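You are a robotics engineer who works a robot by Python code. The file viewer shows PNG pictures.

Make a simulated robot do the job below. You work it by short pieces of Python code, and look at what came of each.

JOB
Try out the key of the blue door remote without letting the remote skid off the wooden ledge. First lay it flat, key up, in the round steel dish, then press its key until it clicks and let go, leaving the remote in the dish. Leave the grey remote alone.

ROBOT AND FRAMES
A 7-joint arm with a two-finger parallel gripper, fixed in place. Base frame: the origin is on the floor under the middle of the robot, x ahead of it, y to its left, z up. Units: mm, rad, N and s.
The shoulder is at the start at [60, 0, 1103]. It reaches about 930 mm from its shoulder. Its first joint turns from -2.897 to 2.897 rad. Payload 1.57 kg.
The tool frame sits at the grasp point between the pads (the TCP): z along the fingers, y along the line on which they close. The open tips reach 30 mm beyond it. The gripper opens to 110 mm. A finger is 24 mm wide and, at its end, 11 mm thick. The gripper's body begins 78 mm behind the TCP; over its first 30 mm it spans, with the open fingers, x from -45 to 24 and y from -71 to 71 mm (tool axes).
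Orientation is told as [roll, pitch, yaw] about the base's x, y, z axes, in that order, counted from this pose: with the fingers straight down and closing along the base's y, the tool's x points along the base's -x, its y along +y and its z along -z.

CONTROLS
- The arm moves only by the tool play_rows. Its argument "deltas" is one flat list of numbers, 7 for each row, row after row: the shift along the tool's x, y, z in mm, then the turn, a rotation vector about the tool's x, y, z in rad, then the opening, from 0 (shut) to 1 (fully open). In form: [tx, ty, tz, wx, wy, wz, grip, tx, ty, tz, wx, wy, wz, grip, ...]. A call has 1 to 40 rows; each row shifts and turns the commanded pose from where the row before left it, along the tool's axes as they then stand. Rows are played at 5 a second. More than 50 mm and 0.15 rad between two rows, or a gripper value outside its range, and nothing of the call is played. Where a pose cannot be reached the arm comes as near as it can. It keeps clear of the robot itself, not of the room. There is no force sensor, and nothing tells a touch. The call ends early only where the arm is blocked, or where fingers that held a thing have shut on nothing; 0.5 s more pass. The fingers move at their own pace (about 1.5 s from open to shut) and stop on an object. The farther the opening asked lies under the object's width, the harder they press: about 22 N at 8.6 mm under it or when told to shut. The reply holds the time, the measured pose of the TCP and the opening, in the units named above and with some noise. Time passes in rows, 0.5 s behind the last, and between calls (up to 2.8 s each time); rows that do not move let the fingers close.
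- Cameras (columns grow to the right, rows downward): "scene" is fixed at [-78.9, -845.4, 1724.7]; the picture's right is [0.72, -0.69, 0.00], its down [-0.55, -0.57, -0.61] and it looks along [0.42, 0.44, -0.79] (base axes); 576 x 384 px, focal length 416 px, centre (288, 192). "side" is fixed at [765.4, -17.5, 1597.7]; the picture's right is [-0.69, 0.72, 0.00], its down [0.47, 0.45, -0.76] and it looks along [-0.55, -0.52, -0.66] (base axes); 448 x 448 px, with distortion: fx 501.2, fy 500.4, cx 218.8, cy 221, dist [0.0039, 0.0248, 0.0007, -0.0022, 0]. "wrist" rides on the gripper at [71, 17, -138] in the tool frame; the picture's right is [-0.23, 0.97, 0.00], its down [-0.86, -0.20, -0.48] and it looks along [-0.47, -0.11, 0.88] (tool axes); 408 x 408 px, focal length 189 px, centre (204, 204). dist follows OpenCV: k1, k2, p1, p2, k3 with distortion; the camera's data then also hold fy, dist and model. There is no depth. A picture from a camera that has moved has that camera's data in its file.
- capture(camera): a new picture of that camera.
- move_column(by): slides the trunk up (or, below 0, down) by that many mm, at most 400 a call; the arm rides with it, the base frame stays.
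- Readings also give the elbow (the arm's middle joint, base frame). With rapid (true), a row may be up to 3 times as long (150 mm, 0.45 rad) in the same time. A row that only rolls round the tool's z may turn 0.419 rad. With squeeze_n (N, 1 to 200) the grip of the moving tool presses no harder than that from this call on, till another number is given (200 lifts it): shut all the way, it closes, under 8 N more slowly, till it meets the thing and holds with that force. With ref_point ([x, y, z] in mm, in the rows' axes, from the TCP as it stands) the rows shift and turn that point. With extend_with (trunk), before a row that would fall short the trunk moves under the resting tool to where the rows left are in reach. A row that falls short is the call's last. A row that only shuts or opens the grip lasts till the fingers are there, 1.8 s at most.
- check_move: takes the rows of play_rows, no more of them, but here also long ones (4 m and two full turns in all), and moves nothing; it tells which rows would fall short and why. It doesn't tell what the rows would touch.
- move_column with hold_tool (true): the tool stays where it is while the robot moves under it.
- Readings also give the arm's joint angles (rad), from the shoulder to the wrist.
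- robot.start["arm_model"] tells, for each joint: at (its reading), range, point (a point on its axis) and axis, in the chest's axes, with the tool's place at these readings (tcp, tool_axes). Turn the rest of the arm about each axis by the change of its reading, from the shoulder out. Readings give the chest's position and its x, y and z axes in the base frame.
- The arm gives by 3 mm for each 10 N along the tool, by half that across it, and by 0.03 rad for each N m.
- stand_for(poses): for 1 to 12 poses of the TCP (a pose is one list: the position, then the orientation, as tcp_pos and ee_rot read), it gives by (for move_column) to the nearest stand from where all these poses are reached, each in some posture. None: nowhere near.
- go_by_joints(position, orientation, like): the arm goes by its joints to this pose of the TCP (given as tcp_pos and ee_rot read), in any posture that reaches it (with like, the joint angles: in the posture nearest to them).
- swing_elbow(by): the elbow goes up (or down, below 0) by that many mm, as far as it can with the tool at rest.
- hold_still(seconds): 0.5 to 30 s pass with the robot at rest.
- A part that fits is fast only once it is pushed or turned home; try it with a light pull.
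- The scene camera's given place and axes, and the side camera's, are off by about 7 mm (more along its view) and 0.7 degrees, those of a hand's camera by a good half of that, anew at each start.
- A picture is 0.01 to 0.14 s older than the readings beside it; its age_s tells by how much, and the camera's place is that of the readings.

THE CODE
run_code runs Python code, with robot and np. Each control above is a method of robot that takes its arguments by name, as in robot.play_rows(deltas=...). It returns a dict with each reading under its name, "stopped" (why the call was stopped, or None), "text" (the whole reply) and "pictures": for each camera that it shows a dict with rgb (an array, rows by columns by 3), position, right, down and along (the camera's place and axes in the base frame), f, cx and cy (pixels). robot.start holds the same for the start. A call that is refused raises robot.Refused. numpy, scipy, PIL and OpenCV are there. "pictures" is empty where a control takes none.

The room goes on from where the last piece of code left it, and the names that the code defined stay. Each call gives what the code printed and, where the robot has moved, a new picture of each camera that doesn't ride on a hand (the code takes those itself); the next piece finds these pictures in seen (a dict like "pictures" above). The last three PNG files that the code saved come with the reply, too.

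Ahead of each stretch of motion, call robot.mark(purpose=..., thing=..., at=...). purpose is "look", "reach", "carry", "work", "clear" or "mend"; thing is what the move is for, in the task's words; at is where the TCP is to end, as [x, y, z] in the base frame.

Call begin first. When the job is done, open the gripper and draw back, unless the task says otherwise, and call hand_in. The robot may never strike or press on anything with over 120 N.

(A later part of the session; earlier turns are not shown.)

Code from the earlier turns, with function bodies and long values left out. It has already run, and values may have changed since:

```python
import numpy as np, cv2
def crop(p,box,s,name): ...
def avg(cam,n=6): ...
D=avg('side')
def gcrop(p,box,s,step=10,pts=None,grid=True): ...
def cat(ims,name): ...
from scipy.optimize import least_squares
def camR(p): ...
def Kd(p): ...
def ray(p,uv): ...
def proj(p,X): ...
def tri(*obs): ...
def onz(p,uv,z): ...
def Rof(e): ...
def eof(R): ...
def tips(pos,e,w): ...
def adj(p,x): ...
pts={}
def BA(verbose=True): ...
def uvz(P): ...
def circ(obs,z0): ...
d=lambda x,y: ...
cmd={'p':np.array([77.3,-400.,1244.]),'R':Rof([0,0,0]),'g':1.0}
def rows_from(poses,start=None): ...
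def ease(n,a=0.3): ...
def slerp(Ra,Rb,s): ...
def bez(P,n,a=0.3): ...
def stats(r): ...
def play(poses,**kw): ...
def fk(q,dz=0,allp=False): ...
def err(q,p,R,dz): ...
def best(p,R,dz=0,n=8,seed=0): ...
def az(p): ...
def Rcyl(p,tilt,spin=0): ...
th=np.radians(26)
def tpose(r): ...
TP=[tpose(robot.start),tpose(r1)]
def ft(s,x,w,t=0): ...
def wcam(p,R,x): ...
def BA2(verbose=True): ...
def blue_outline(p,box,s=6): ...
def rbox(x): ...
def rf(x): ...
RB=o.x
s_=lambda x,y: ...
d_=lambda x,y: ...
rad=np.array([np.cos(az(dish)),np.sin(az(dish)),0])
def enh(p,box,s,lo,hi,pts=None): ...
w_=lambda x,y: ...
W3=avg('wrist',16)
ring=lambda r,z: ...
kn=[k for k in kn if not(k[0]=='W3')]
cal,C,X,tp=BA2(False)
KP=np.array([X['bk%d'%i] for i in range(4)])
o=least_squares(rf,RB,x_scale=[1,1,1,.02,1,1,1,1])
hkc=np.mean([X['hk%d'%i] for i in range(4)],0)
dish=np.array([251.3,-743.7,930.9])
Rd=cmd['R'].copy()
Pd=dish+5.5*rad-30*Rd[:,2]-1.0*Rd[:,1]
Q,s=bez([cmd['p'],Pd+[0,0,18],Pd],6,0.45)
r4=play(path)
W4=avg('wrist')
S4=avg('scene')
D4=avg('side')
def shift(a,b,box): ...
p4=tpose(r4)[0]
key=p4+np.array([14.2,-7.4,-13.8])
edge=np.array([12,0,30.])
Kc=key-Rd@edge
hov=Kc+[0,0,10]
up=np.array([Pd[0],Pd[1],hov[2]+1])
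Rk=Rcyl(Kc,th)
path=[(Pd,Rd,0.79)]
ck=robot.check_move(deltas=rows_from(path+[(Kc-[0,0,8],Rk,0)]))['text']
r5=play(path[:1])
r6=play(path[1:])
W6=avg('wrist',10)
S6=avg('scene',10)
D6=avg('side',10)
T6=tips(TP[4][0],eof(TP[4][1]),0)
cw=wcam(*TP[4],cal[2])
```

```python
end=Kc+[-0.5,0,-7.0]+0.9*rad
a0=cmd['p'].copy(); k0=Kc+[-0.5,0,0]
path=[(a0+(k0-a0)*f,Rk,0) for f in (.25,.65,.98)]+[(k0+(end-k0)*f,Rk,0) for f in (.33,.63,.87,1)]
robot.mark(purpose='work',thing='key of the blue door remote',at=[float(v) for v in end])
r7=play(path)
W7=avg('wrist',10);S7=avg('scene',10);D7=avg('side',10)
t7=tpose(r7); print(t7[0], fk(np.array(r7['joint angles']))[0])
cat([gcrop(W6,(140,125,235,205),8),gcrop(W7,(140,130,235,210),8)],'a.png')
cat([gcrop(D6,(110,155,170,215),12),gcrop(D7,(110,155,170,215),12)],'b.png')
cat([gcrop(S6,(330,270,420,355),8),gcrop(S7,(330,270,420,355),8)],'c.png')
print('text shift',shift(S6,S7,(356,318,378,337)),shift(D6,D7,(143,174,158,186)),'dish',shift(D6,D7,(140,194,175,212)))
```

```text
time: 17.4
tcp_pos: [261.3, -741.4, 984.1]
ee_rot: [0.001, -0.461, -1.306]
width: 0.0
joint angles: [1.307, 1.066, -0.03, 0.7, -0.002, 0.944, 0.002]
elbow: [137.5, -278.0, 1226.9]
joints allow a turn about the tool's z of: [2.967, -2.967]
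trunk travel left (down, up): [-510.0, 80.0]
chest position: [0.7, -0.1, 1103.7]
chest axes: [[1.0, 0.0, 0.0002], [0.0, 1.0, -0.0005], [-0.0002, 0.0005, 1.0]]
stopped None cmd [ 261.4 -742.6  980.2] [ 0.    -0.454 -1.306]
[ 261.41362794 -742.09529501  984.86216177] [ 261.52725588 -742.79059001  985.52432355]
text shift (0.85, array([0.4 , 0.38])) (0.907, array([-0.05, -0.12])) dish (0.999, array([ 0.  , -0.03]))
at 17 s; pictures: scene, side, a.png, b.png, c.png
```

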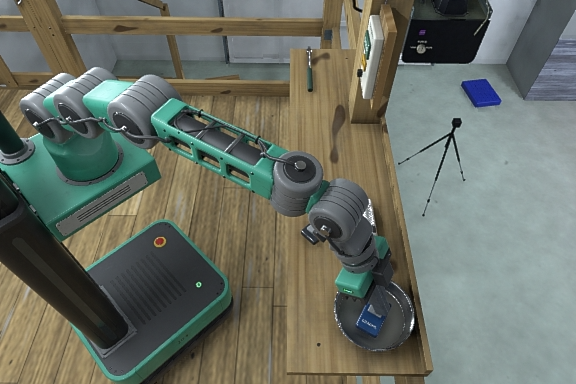

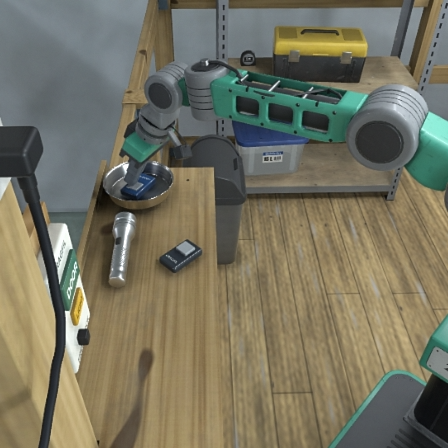

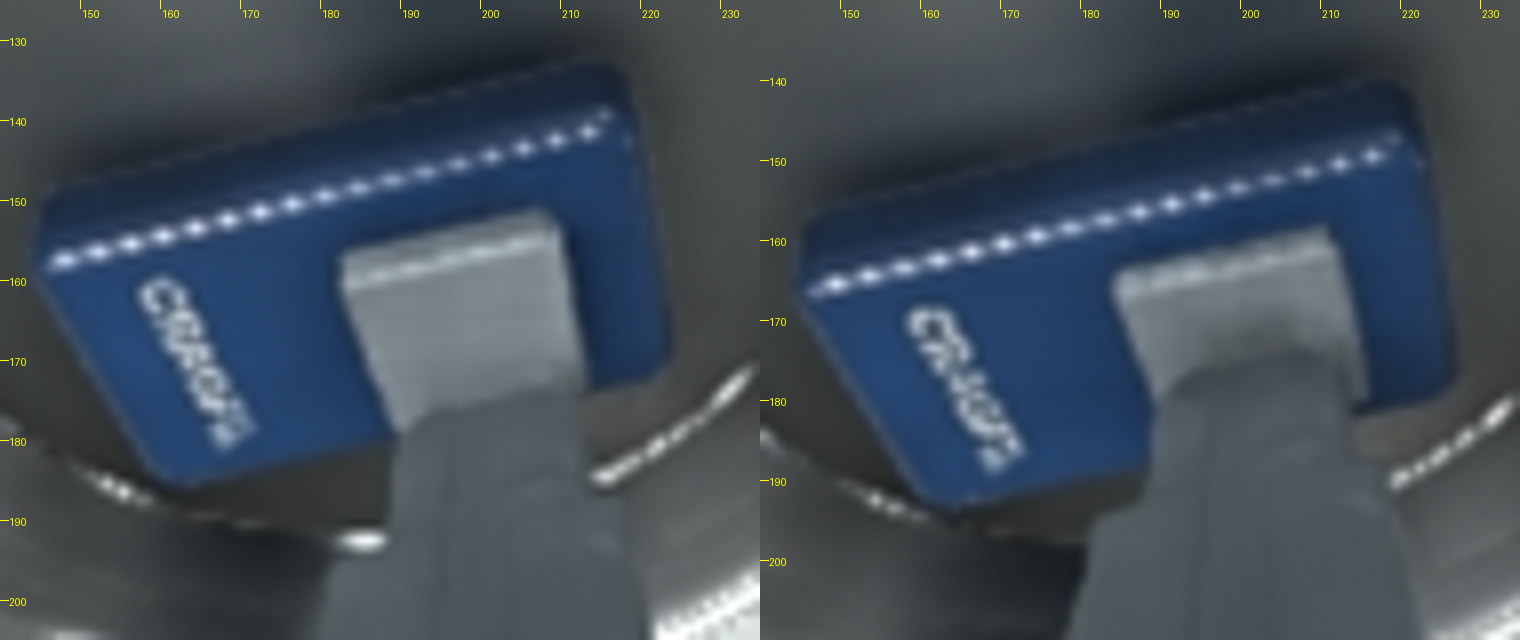

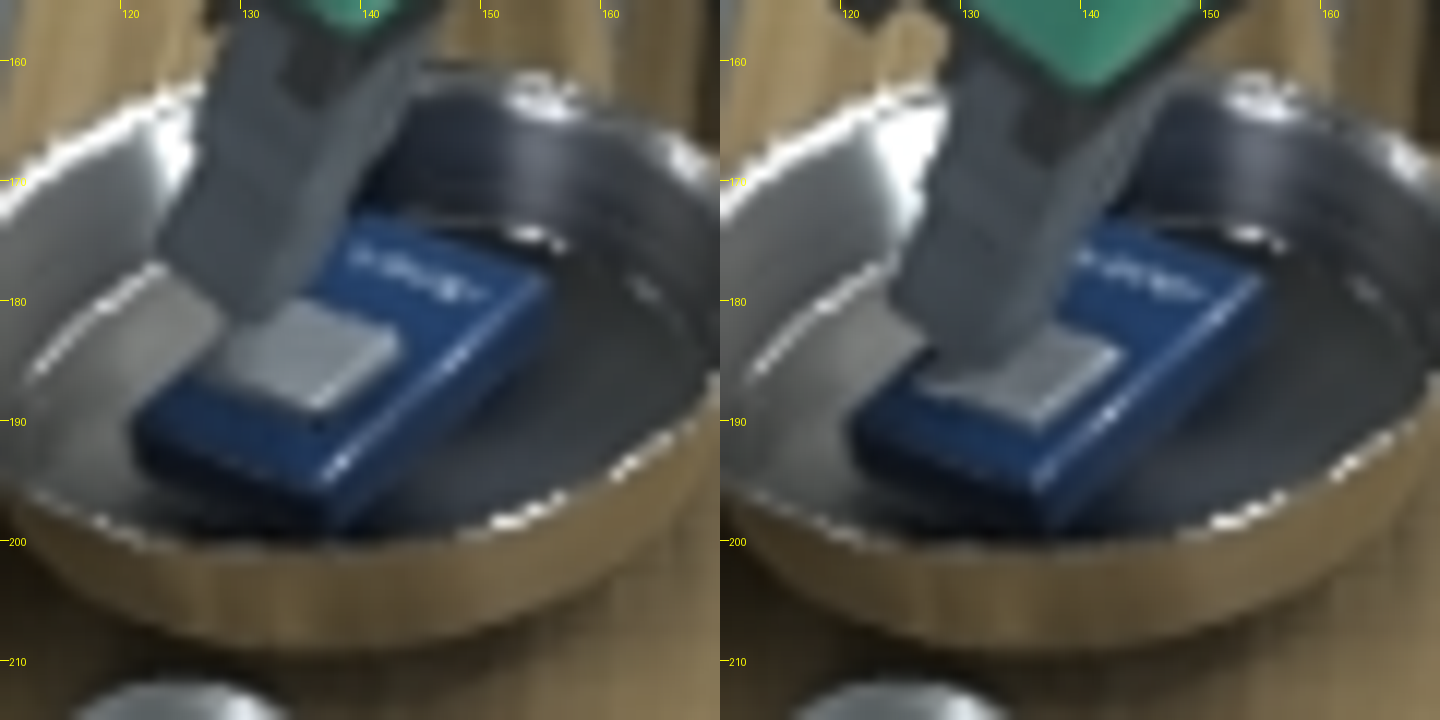

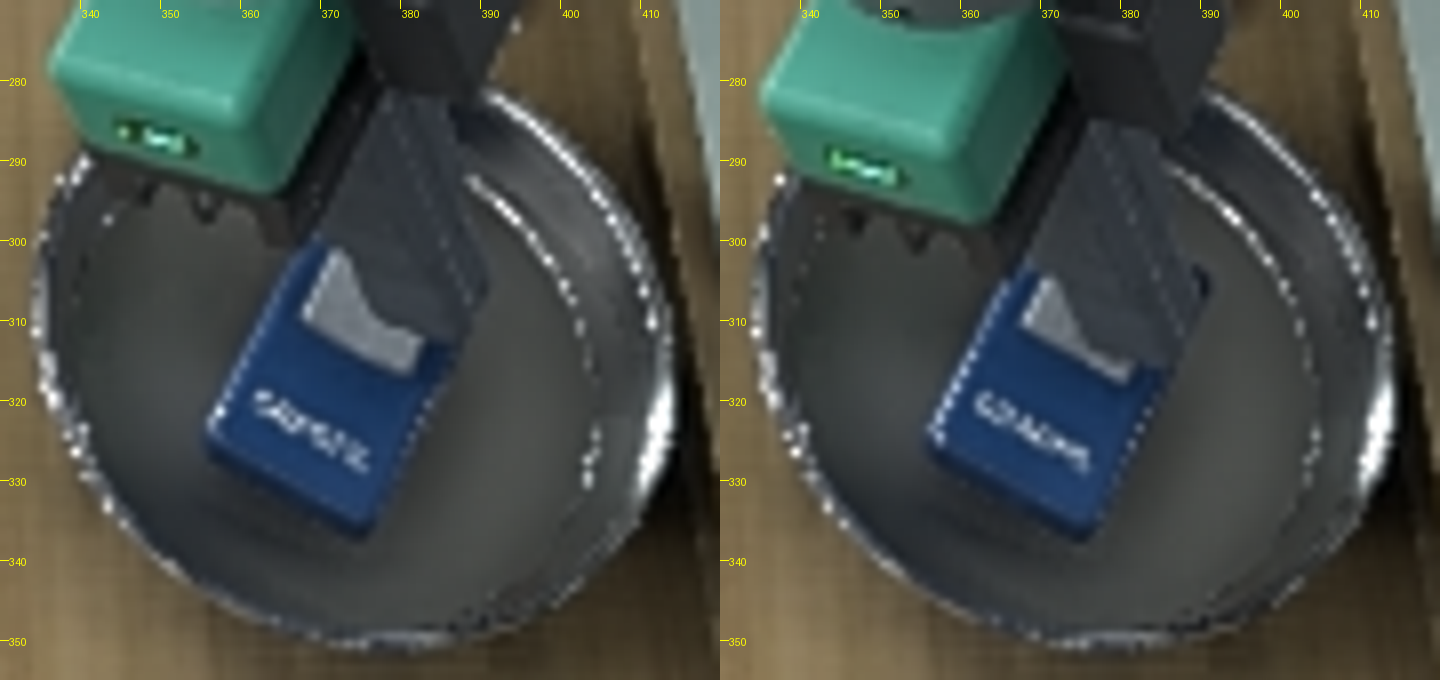

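```python
from scipy.ndimage import map_coordinates
Lk=Rd[:,1]
def prof(Wi,t):
    cw=wcam(*t,cal[2]); g=np.asarray(Wi['rgb'],float)[...,0]
    zs=np.arange(930,964,0.1); out=[]
    for z in zs:
        P=np.array([key[0],key[1],z])-13*rad+np.linspace(-8,8,30)[:,None]*Lk
        uv=proj(cw,P); out.append(map_coordinates(g,[uv[:,1]-.5,uv[:,0]-.5],order=3).mean())
    return zs,np.array(out)
from scipy.signal import find_peaks
def keyh(Wi,t):
    z,v=prof(Wi,t); pk=find_peaks(v,prominence=6)[0]; d=np.gradient(v); e=find_peaks(d,height=1.5)[0]
    print('bright lines',z[pk].round(1),'rising edges',z[e].round(1))
keyh(W4,tpose(r4));keyh(W6,TP[4]);keyh(W7,t7)
```

```text
bright lines [939.3 954.1] rising edges [938.4 949.  952.9]
bright lines [937.7 954.5] rising edges [936.5 949.  953.2]
bright lines [939. 952.] rising edges [938.  948.4 950.7]
at 17 s; pictures: none, as the robot has not moved
```

```python
a0=cmd['p'].copy(); end2=a0+[0,0,-2.2]
robot.mark(purpose='work',thing='key of the blue door remote',at=[float(v) for v in end2])
r8=play([(a0+(end2-a0)*f,Rk,0) for f in (.55,1)])
W8=avg('wrist',10);S8=avg('scene',10);D8=avg('side',10)
t8=tpose(r8); print(t8[0], fk(np.array(r8['joint angles']))[0])
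keyh(W7,t7);keyh(W8,t7)
print('wrist: body',shift(W7,W8,(150,152,182,192)),'key',shift(W7,W8,(182,157,216,171)),'side: hand',shift(D7,D8,(122,135,160,165)),'dish',shift(D6,D8,(140,194,175,212)))
cat([gcrop(W7,(140,130,235,210),8),gcrop(W8,(140,130,235,210),8)],'a.png')
```

```text
time: 18.0
tcp_pos: [261.4, -741.6, 984.0]
ee_rot: [0.001, -0.463, -1.308]
width: 0.0
joint angles: [1.306, 1.066, -0.028, 0.7, -0.002, 0.941, 0.002]
elbow: [137.5, -278.0, 1226.9]
joints allow a turn about the tool's z of: [2.967, -2.967]
trunk travel left (down, up): [-510.0, 80.0]
chest position: [-0.2, 0.2, 1103.2]
chest axes: [[1.0, 0.0, 0.0003], [0.0, 1.0, -0.0007], [-0.0003, 0.0007, 1.0]]
stopped None cmd [ 261.4 -742.6  978. ] [ 0.    -0.454 -1.306]
[ 261.8701535  -742.22146269  984.09164003] [ 262.34030701 -742.84292538  984.58328006]
bright lines [939. 952.] rising edges [938.  948.4 950.7]
bright lines [939.2 952.1] rising edges [938.1 948.6 950.8]
wrist: body (0.985, array([0.17, 0.04])) key (0.994, array([0.15, 0.06])) side: hand (0.995, array([-0.  ,  0.09])) dish (0.998, array([ 0.03, -0.04]))
at 18 s; pictures: scene, side, a.png
```

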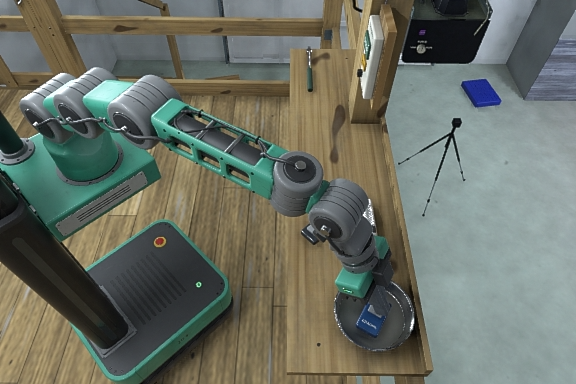

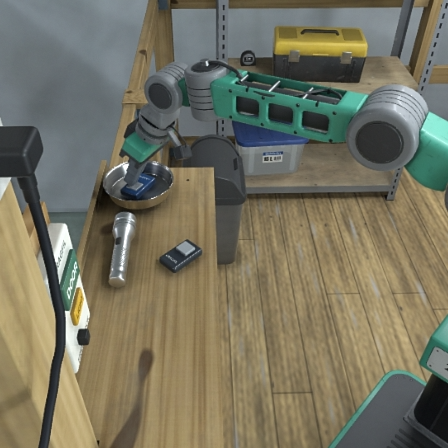

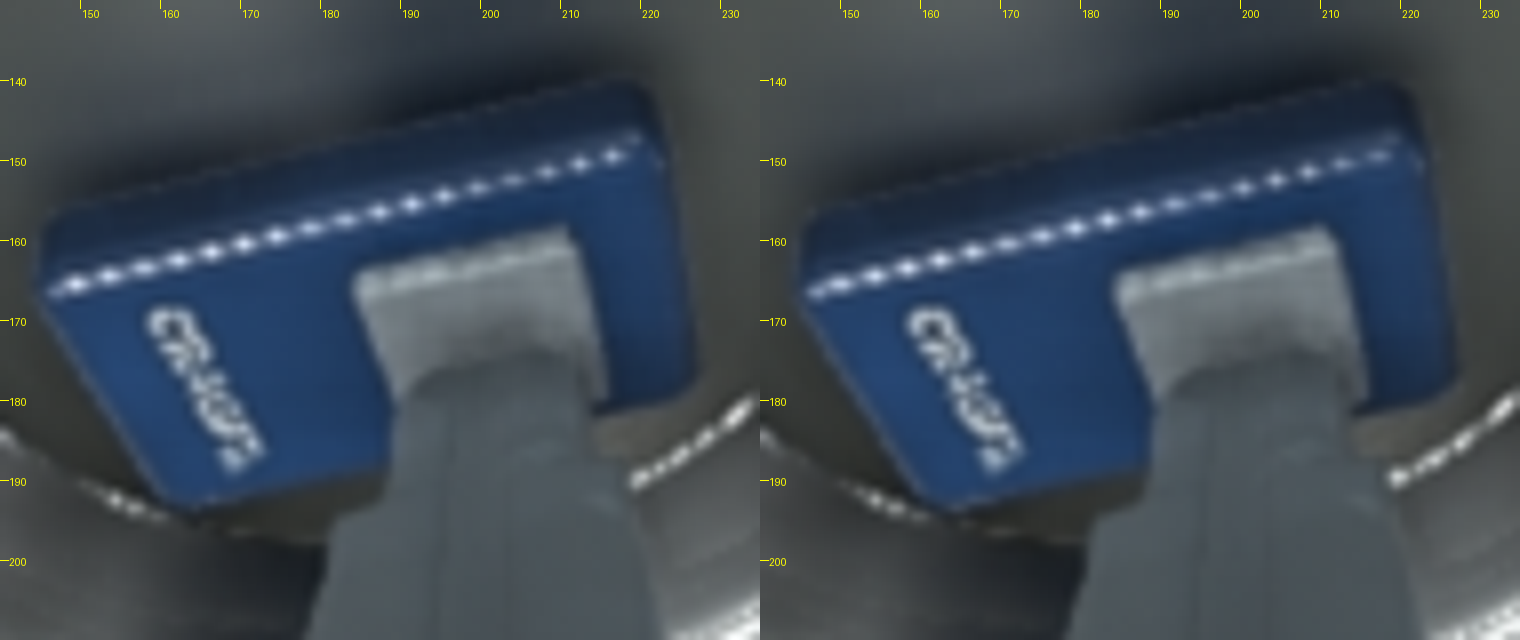

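```python
a0=cmd['p'].copy(); fin=a0+[0,0,150]-90*rad
Q,s=bez([a0,a0+[0,0,45]-3*rad,a0+[0,0,90]-25*rad,fin],9,0.4)
path=[(q,Rk,float(np.clip((q[2]-1000)/110,0,1))) for q in Q]
print(stats(rows_from(path)),[(q.round(0),round(g,2)) for q,R,g in path])
ck=robot.check_move(deltas=rows_from(path))['text']; print(ck); assert 'every row' in ck
robot.mark(purpose='clear',thing='blue door remote',at=[float(v) for v in fin])
r9=play(path)
W9=avg('wrist',10);S9=avg('scene',10);D9=avg('side',10)
print('grey',shift(D,D9,(155,235,207,277)),'torch',shift(D,D9,(105,210,140,290)),'dish',shift(D,D9,(140,197,175,212)),'console',shift(D,D9,(50,220,92,370)))
print('key vs before press',shift(D6,D9,(134,182,146,192)),'key vs pressed',shift(D8,D9,(135,184,146,192)))
cat([gcrop(S9,(325,265,425,360),7),gcrop(D9,(95,145,185,225),8)],'a.png')
cat([gcrop(W9,(110,70,290,230),5)],'b.png')
```

```text
(9, np.float64(27.9), np.float64(0.0)) [(array([ 261., -742.,  984.]), 0.0), (array([ 261., -739., 1001.]), 0.01), (array([ 259., -732., 1024.]), 0.22), (array([ 256., -720., 1049.]), 0.45), (array([ 252., -705., 1073.]), 0.66), (array([ 247., -688., 1094.]), 0.85), (array([ 243., -672., 1112.]), 1.0), (array([ 240., -660., 1124.]), 1.0), (array([ 239., -655., 1128.]), 1.0)]
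every row is in reach
time: 20.2
tcp_pos: [239.2, -655.9, 1127.9]
ee_rot: [-0.006, -0.455, -1.305]
width: 110.2
joint angles: [1.299, 0.569, 0.014, 1.084, 0.014, 1.019, -0.007]
elbow: [113.8, -193.0, 1345.6]
joints allow a turn about the tool's z of: [2.967, -2.967]
trunk travel left (down, up): [-510.0, 80.0]
chest position: [0.3, -0.7, 1103.4]
chest axes: [[1.0, 0.0, 0.0], [0.0, 1.0, 0.0002], [0.0, -0.0002, 1.0]]
stopped None cmd [ 239.1 -655.4 1128. ] [ 0.    -0.454 -1.306]
grey (0.996, array([0.02, 0.  ])) torch (0.994, array([0.  , 0.03])) dish (0.902, array([0.03, 0.24])) console (0.999, array([0.01, 0.01]))
key vs before press (0.988, array([-0.02, -0.  ])) key vs pressed (0.789, array([ 0.4 , -0.79]))
at 20 s; pictures: scene, side, a.png, b.png
```

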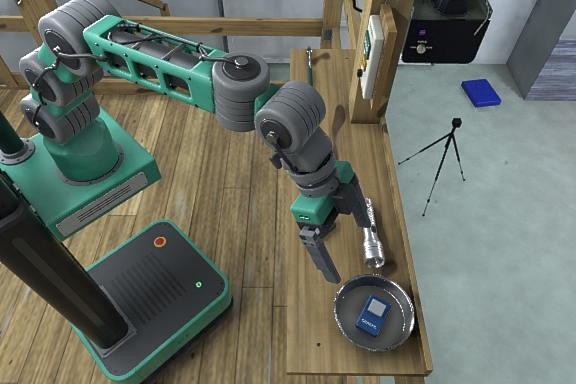

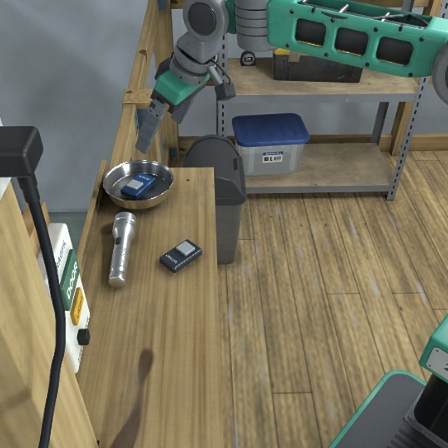

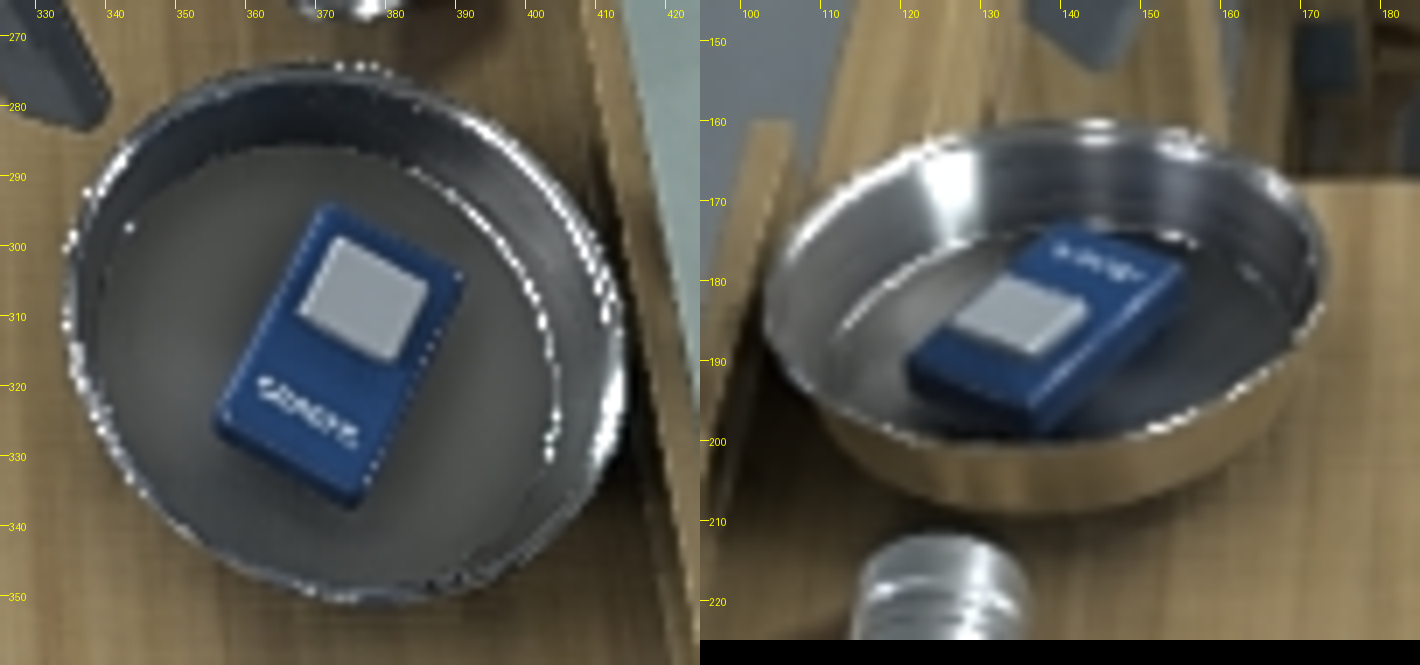

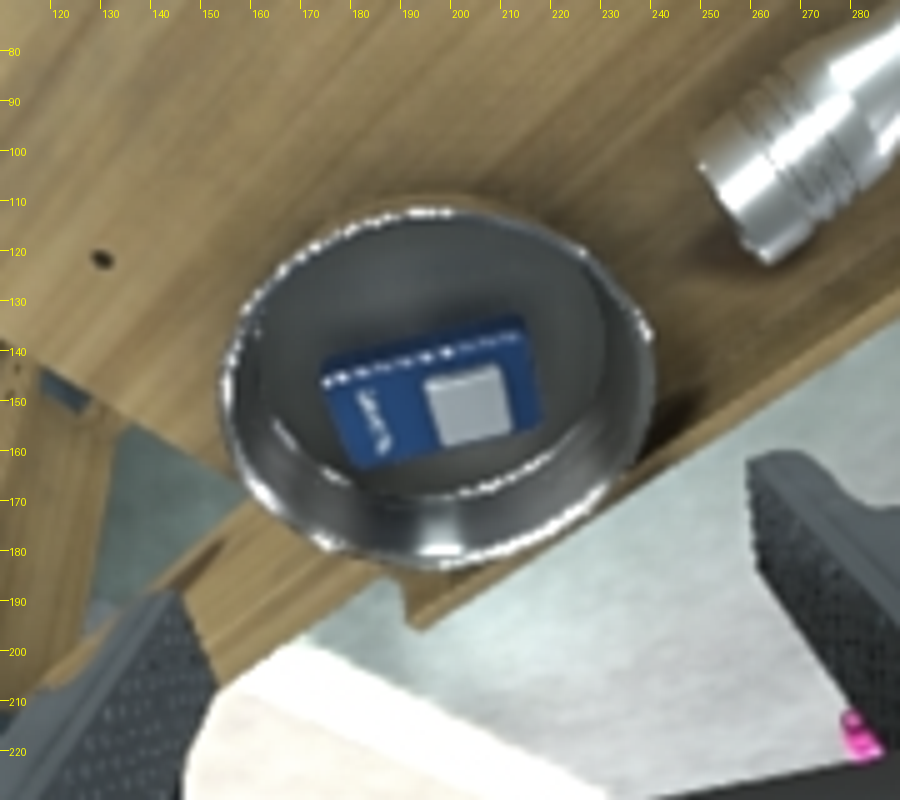

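Request:
hand_in()

```text
Handed in.
```

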